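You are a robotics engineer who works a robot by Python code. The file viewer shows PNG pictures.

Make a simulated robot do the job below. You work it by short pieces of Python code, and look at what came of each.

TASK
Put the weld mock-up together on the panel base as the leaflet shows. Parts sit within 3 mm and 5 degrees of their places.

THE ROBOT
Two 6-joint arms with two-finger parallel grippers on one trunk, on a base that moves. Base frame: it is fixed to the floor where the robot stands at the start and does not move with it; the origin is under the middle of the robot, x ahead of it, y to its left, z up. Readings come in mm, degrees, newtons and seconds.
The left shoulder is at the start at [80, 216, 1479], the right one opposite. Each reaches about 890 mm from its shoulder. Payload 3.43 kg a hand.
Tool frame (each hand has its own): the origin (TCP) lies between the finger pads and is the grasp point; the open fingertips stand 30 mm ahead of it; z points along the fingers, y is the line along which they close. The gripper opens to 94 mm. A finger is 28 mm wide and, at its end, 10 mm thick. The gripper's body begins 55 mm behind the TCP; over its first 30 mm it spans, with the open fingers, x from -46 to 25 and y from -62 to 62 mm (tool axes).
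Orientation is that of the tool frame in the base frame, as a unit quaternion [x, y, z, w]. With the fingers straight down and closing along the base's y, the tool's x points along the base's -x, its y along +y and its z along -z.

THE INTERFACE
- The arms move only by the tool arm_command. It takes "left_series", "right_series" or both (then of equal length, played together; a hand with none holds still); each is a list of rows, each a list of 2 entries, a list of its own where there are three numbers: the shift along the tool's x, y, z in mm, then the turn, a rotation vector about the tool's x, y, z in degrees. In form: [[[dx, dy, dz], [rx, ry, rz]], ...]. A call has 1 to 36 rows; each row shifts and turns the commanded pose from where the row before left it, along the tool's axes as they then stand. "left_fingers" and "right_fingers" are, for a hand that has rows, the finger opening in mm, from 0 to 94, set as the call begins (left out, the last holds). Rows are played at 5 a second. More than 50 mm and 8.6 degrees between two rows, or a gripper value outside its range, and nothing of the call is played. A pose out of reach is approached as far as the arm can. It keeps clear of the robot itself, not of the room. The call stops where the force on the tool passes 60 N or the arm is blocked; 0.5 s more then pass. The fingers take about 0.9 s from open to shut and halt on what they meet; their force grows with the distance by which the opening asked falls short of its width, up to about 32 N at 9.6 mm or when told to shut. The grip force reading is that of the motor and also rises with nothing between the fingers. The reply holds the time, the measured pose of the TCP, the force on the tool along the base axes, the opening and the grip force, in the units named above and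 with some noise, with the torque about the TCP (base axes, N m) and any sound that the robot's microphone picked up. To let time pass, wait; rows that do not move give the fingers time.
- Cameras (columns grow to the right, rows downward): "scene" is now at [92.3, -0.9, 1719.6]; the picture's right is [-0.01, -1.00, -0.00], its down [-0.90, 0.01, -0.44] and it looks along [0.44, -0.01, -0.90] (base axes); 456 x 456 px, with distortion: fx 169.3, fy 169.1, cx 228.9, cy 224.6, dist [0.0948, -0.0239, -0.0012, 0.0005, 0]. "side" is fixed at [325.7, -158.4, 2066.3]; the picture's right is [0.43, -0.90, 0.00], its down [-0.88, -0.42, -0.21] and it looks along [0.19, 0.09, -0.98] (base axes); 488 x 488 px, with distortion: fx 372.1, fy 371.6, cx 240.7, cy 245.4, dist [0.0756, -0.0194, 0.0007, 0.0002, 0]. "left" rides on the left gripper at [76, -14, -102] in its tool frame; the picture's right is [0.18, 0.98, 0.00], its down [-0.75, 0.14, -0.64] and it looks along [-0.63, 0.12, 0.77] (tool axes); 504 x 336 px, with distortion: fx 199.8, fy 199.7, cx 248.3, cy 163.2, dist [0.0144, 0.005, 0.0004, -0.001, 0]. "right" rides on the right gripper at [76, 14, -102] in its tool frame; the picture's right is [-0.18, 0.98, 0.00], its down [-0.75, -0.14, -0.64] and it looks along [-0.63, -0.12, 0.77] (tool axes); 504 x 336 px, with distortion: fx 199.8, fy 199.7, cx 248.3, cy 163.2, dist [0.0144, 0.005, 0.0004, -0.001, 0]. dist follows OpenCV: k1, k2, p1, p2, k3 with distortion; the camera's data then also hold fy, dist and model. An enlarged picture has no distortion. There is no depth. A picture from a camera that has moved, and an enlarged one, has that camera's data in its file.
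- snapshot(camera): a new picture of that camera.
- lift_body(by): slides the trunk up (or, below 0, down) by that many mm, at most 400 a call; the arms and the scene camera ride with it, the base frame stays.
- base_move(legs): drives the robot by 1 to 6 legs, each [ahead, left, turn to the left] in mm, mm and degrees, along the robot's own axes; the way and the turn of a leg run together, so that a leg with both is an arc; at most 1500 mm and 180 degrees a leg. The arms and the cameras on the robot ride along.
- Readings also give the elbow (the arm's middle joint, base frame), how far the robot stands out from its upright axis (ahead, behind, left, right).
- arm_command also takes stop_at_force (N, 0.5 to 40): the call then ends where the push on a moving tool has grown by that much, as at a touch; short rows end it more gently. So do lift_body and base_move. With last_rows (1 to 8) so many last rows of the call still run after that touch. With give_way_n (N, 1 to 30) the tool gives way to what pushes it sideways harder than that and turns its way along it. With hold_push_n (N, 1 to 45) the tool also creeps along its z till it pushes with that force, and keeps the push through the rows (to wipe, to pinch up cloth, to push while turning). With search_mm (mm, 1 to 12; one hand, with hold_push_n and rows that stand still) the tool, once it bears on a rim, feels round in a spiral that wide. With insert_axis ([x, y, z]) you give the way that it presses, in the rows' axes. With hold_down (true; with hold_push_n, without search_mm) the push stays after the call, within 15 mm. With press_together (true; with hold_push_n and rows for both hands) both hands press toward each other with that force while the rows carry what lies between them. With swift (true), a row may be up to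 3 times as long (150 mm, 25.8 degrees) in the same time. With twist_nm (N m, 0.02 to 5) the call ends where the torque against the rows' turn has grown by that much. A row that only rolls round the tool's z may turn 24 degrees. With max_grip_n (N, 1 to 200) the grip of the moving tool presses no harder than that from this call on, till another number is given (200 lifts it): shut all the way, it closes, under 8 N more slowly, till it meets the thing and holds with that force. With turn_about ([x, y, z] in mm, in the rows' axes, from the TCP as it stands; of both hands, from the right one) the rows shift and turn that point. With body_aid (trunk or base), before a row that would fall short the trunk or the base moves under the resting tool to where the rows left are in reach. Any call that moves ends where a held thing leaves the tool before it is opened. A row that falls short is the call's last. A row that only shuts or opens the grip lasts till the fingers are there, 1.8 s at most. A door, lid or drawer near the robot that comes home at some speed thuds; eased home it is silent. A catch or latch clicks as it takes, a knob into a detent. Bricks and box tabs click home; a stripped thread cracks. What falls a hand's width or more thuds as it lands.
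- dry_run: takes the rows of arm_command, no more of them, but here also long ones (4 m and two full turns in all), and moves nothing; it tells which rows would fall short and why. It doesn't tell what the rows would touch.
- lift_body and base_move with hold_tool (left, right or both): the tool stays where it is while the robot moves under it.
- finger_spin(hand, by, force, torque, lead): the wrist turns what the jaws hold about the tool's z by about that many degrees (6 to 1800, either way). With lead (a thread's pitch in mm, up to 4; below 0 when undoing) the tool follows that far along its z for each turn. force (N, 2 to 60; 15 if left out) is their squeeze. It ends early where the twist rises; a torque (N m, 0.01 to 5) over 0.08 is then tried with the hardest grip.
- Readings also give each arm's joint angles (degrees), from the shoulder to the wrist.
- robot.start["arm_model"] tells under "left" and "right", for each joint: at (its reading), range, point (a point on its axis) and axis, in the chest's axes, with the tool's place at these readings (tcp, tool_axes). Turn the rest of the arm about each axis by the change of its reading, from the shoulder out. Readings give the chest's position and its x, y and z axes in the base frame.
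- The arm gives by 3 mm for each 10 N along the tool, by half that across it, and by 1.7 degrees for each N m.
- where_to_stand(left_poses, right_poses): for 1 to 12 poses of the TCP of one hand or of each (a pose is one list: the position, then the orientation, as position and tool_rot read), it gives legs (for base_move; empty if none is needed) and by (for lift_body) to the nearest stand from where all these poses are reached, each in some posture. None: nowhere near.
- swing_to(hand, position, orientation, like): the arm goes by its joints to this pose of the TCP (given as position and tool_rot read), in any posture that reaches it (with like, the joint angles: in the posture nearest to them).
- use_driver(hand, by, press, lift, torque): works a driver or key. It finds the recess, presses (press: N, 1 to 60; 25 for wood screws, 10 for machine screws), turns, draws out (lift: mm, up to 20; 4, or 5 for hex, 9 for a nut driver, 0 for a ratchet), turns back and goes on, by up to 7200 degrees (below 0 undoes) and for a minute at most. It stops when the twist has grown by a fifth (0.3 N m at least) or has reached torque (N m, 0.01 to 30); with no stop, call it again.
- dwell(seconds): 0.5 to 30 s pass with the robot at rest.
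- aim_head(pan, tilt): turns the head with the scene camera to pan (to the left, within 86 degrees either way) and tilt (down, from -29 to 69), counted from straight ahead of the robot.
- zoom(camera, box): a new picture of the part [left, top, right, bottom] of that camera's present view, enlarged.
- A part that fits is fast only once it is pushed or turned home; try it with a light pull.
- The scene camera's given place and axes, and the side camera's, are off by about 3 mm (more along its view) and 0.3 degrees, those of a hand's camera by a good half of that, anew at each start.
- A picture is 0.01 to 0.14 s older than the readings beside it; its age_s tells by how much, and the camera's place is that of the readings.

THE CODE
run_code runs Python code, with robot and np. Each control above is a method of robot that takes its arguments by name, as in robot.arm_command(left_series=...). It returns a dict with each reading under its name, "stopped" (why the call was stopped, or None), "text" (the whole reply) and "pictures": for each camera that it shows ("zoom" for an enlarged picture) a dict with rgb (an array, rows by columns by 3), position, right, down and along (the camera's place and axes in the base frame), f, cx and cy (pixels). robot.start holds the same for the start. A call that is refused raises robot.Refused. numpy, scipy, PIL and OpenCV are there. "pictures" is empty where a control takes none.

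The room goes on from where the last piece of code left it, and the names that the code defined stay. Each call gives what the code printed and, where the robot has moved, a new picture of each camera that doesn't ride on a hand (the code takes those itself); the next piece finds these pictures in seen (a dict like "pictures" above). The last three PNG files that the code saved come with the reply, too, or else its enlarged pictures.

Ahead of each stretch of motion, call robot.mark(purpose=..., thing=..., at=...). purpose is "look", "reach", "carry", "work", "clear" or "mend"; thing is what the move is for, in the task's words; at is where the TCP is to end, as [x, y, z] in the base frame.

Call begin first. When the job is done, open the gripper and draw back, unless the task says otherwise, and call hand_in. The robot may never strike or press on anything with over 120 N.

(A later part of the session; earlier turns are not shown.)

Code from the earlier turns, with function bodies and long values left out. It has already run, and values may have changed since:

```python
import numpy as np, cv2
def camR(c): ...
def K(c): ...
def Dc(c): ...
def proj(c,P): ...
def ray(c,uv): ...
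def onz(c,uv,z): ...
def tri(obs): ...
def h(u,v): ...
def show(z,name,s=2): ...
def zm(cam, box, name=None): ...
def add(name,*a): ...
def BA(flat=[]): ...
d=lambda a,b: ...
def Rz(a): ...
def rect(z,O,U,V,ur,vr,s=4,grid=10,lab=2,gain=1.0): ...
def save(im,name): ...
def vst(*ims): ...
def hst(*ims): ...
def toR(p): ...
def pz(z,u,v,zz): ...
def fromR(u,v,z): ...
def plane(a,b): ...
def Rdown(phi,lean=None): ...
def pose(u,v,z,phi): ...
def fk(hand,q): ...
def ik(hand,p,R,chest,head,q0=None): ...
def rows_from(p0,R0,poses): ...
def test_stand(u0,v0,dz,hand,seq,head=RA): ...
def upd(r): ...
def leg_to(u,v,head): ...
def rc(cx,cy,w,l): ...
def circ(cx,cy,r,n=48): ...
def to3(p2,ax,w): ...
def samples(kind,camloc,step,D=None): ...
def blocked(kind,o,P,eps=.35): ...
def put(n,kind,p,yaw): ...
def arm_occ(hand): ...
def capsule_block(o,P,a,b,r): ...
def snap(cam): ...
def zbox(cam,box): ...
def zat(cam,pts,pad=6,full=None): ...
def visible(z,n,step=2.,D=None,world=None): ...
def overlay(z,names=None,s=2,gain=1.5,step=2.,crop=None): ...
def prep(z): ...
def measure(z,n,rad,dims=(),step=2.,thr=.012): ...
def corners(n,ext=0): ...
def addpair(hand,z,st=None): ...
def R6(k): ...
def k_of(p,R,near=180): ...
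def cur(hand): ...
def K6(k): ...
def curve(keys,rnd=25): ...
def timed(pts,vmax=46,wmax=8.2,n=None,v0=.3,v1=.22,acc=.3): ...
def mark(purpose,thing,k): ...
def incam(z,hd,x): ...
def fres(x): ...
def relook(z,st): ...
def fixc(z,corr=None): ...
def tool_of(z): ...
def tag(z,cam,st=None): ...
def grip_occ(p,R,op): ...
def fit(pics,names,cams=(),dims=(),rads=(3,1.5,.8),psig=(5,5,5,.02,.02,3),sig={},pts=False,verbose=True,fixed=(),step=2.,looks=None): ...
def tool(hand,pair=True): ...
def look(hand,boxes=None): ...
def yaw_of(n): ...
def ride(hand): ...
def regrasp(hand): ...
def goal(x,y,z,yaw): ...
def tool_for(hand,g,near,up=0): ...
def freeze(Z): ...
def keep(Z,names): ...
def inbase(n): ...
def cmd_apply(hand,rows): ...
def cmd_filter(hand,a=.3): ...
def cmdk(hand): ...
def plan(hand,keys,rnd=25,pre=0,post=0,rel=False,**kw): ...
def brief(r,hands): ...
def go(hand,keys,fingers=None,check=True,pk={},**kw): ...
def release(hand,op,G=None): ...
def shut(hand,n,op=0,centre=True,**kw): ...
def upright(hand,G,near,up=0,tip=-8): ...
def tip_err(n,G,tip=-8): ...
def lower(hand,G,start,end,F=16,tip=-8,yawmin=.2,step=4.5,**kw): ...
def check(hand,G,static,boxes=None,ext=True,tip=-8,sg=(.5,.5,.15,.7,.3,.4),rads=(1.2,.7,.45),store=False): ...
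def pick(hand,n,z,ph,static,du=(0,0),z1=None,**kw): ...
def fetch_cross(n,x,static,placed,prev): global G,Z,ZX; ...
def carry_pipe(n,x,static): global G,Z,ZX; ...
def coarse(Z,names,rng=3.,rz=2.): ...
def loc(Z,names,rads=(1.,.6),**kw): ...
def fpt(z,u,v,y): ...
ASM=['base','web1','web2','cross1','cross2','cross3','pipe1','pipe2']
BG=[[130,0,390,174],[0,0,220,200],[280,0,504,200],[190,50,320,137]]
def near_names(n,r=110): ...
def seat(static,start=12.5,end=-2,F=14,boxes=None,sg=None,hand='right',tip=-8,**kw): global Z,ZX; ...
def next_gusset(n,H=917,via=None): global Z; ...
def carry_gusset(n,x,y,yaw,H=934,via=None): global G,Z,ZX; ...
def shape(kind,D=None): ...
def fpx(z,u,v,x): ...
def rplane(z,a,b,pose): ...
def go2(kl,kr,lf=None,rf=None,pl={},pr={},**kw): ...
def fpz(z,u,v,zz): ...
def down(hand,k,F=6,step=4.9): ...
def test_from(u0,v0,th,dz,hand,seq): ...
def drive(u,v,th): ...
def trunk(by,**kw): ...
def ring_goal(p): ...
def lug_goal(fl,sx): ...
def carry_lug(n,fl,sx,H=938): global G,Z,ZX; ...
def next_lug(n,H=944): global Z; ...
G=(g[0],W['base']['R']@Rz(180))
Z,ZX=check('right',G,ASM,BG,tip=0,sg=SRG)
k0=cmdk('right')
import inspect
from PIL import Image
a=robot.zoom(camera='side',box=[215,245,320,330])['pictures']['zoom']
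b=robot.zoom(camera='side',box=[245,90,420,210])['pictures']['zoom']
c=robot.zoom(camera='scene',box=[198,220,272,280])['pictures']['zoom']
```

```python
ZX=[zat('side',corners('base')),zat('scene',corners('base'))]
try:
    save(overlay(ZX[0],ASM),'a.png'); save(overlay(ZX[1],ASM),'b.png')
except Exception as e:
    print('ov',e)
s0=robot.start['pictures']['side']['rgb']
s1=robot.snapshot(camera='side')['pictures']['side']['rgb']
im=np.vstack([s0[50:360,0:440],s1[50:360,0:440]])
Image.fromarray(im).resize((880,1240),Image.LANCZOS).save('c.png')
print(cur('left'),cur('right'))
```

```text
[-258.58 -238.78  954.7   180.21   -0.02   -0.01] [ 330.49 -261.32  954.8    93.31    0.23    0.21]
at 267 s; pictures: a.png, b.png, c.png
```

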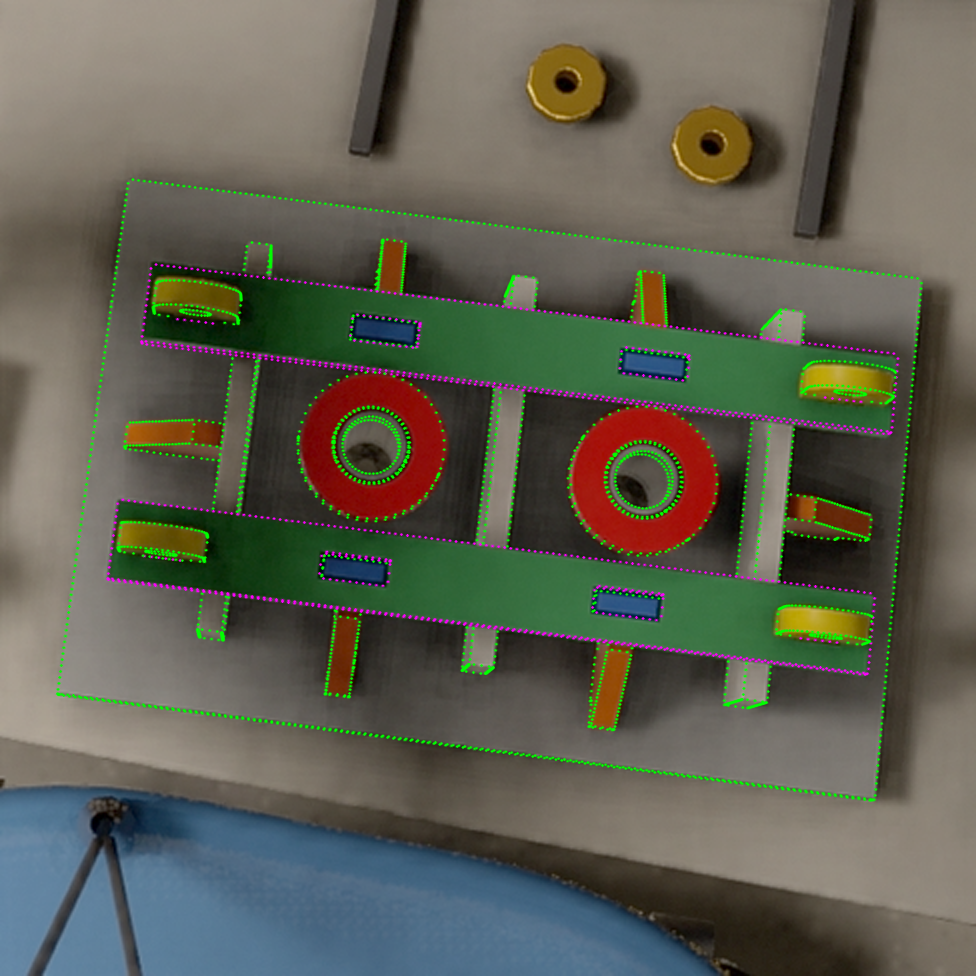

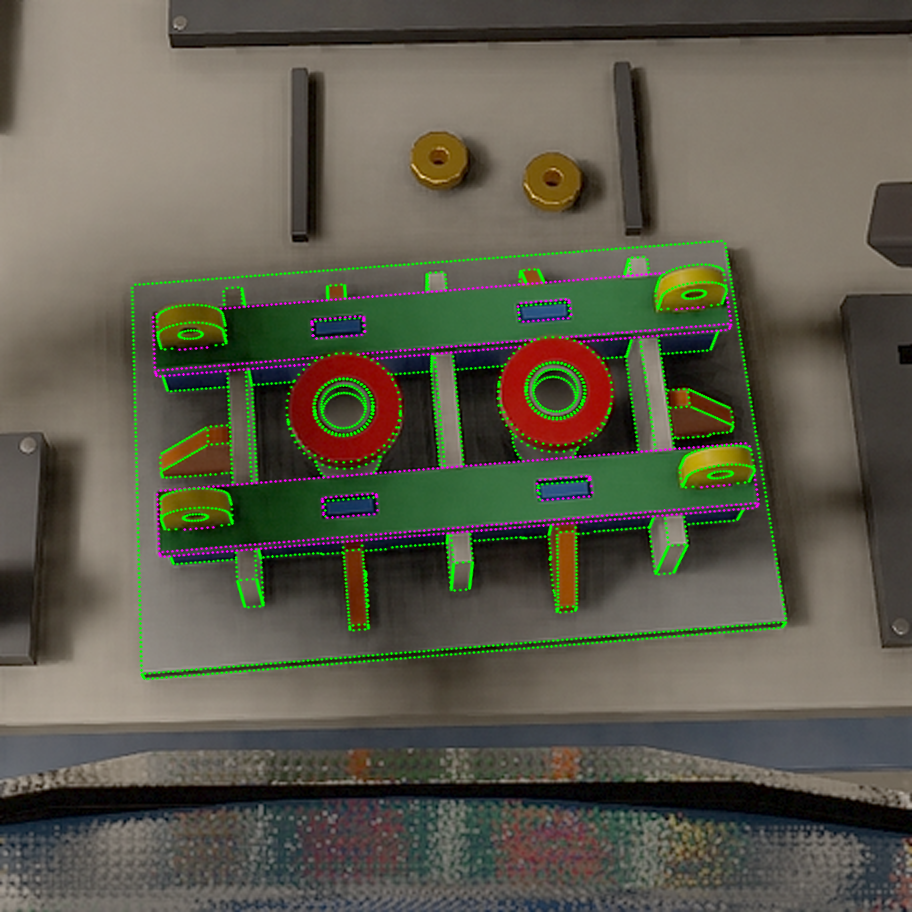

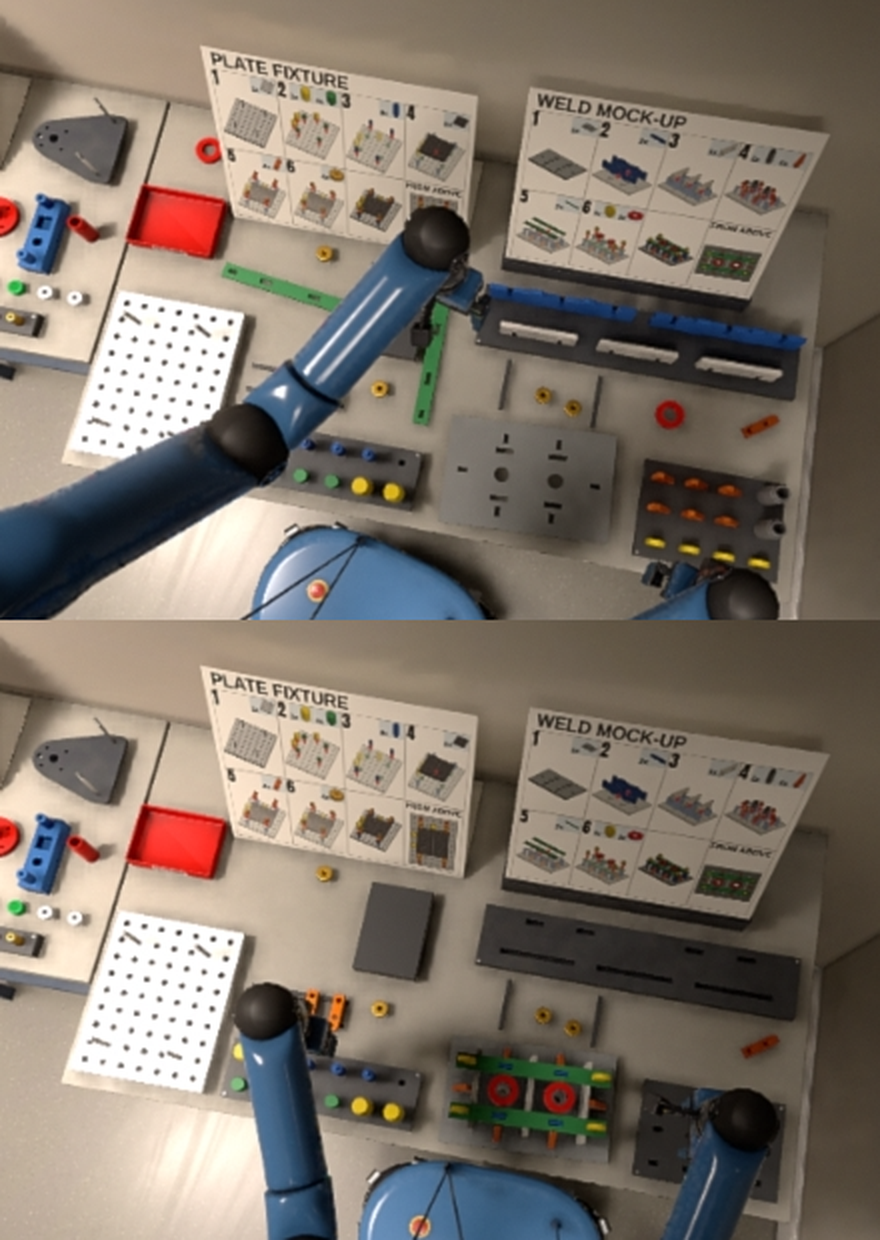

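Request:
hand_in()

```text
Handed in.
```

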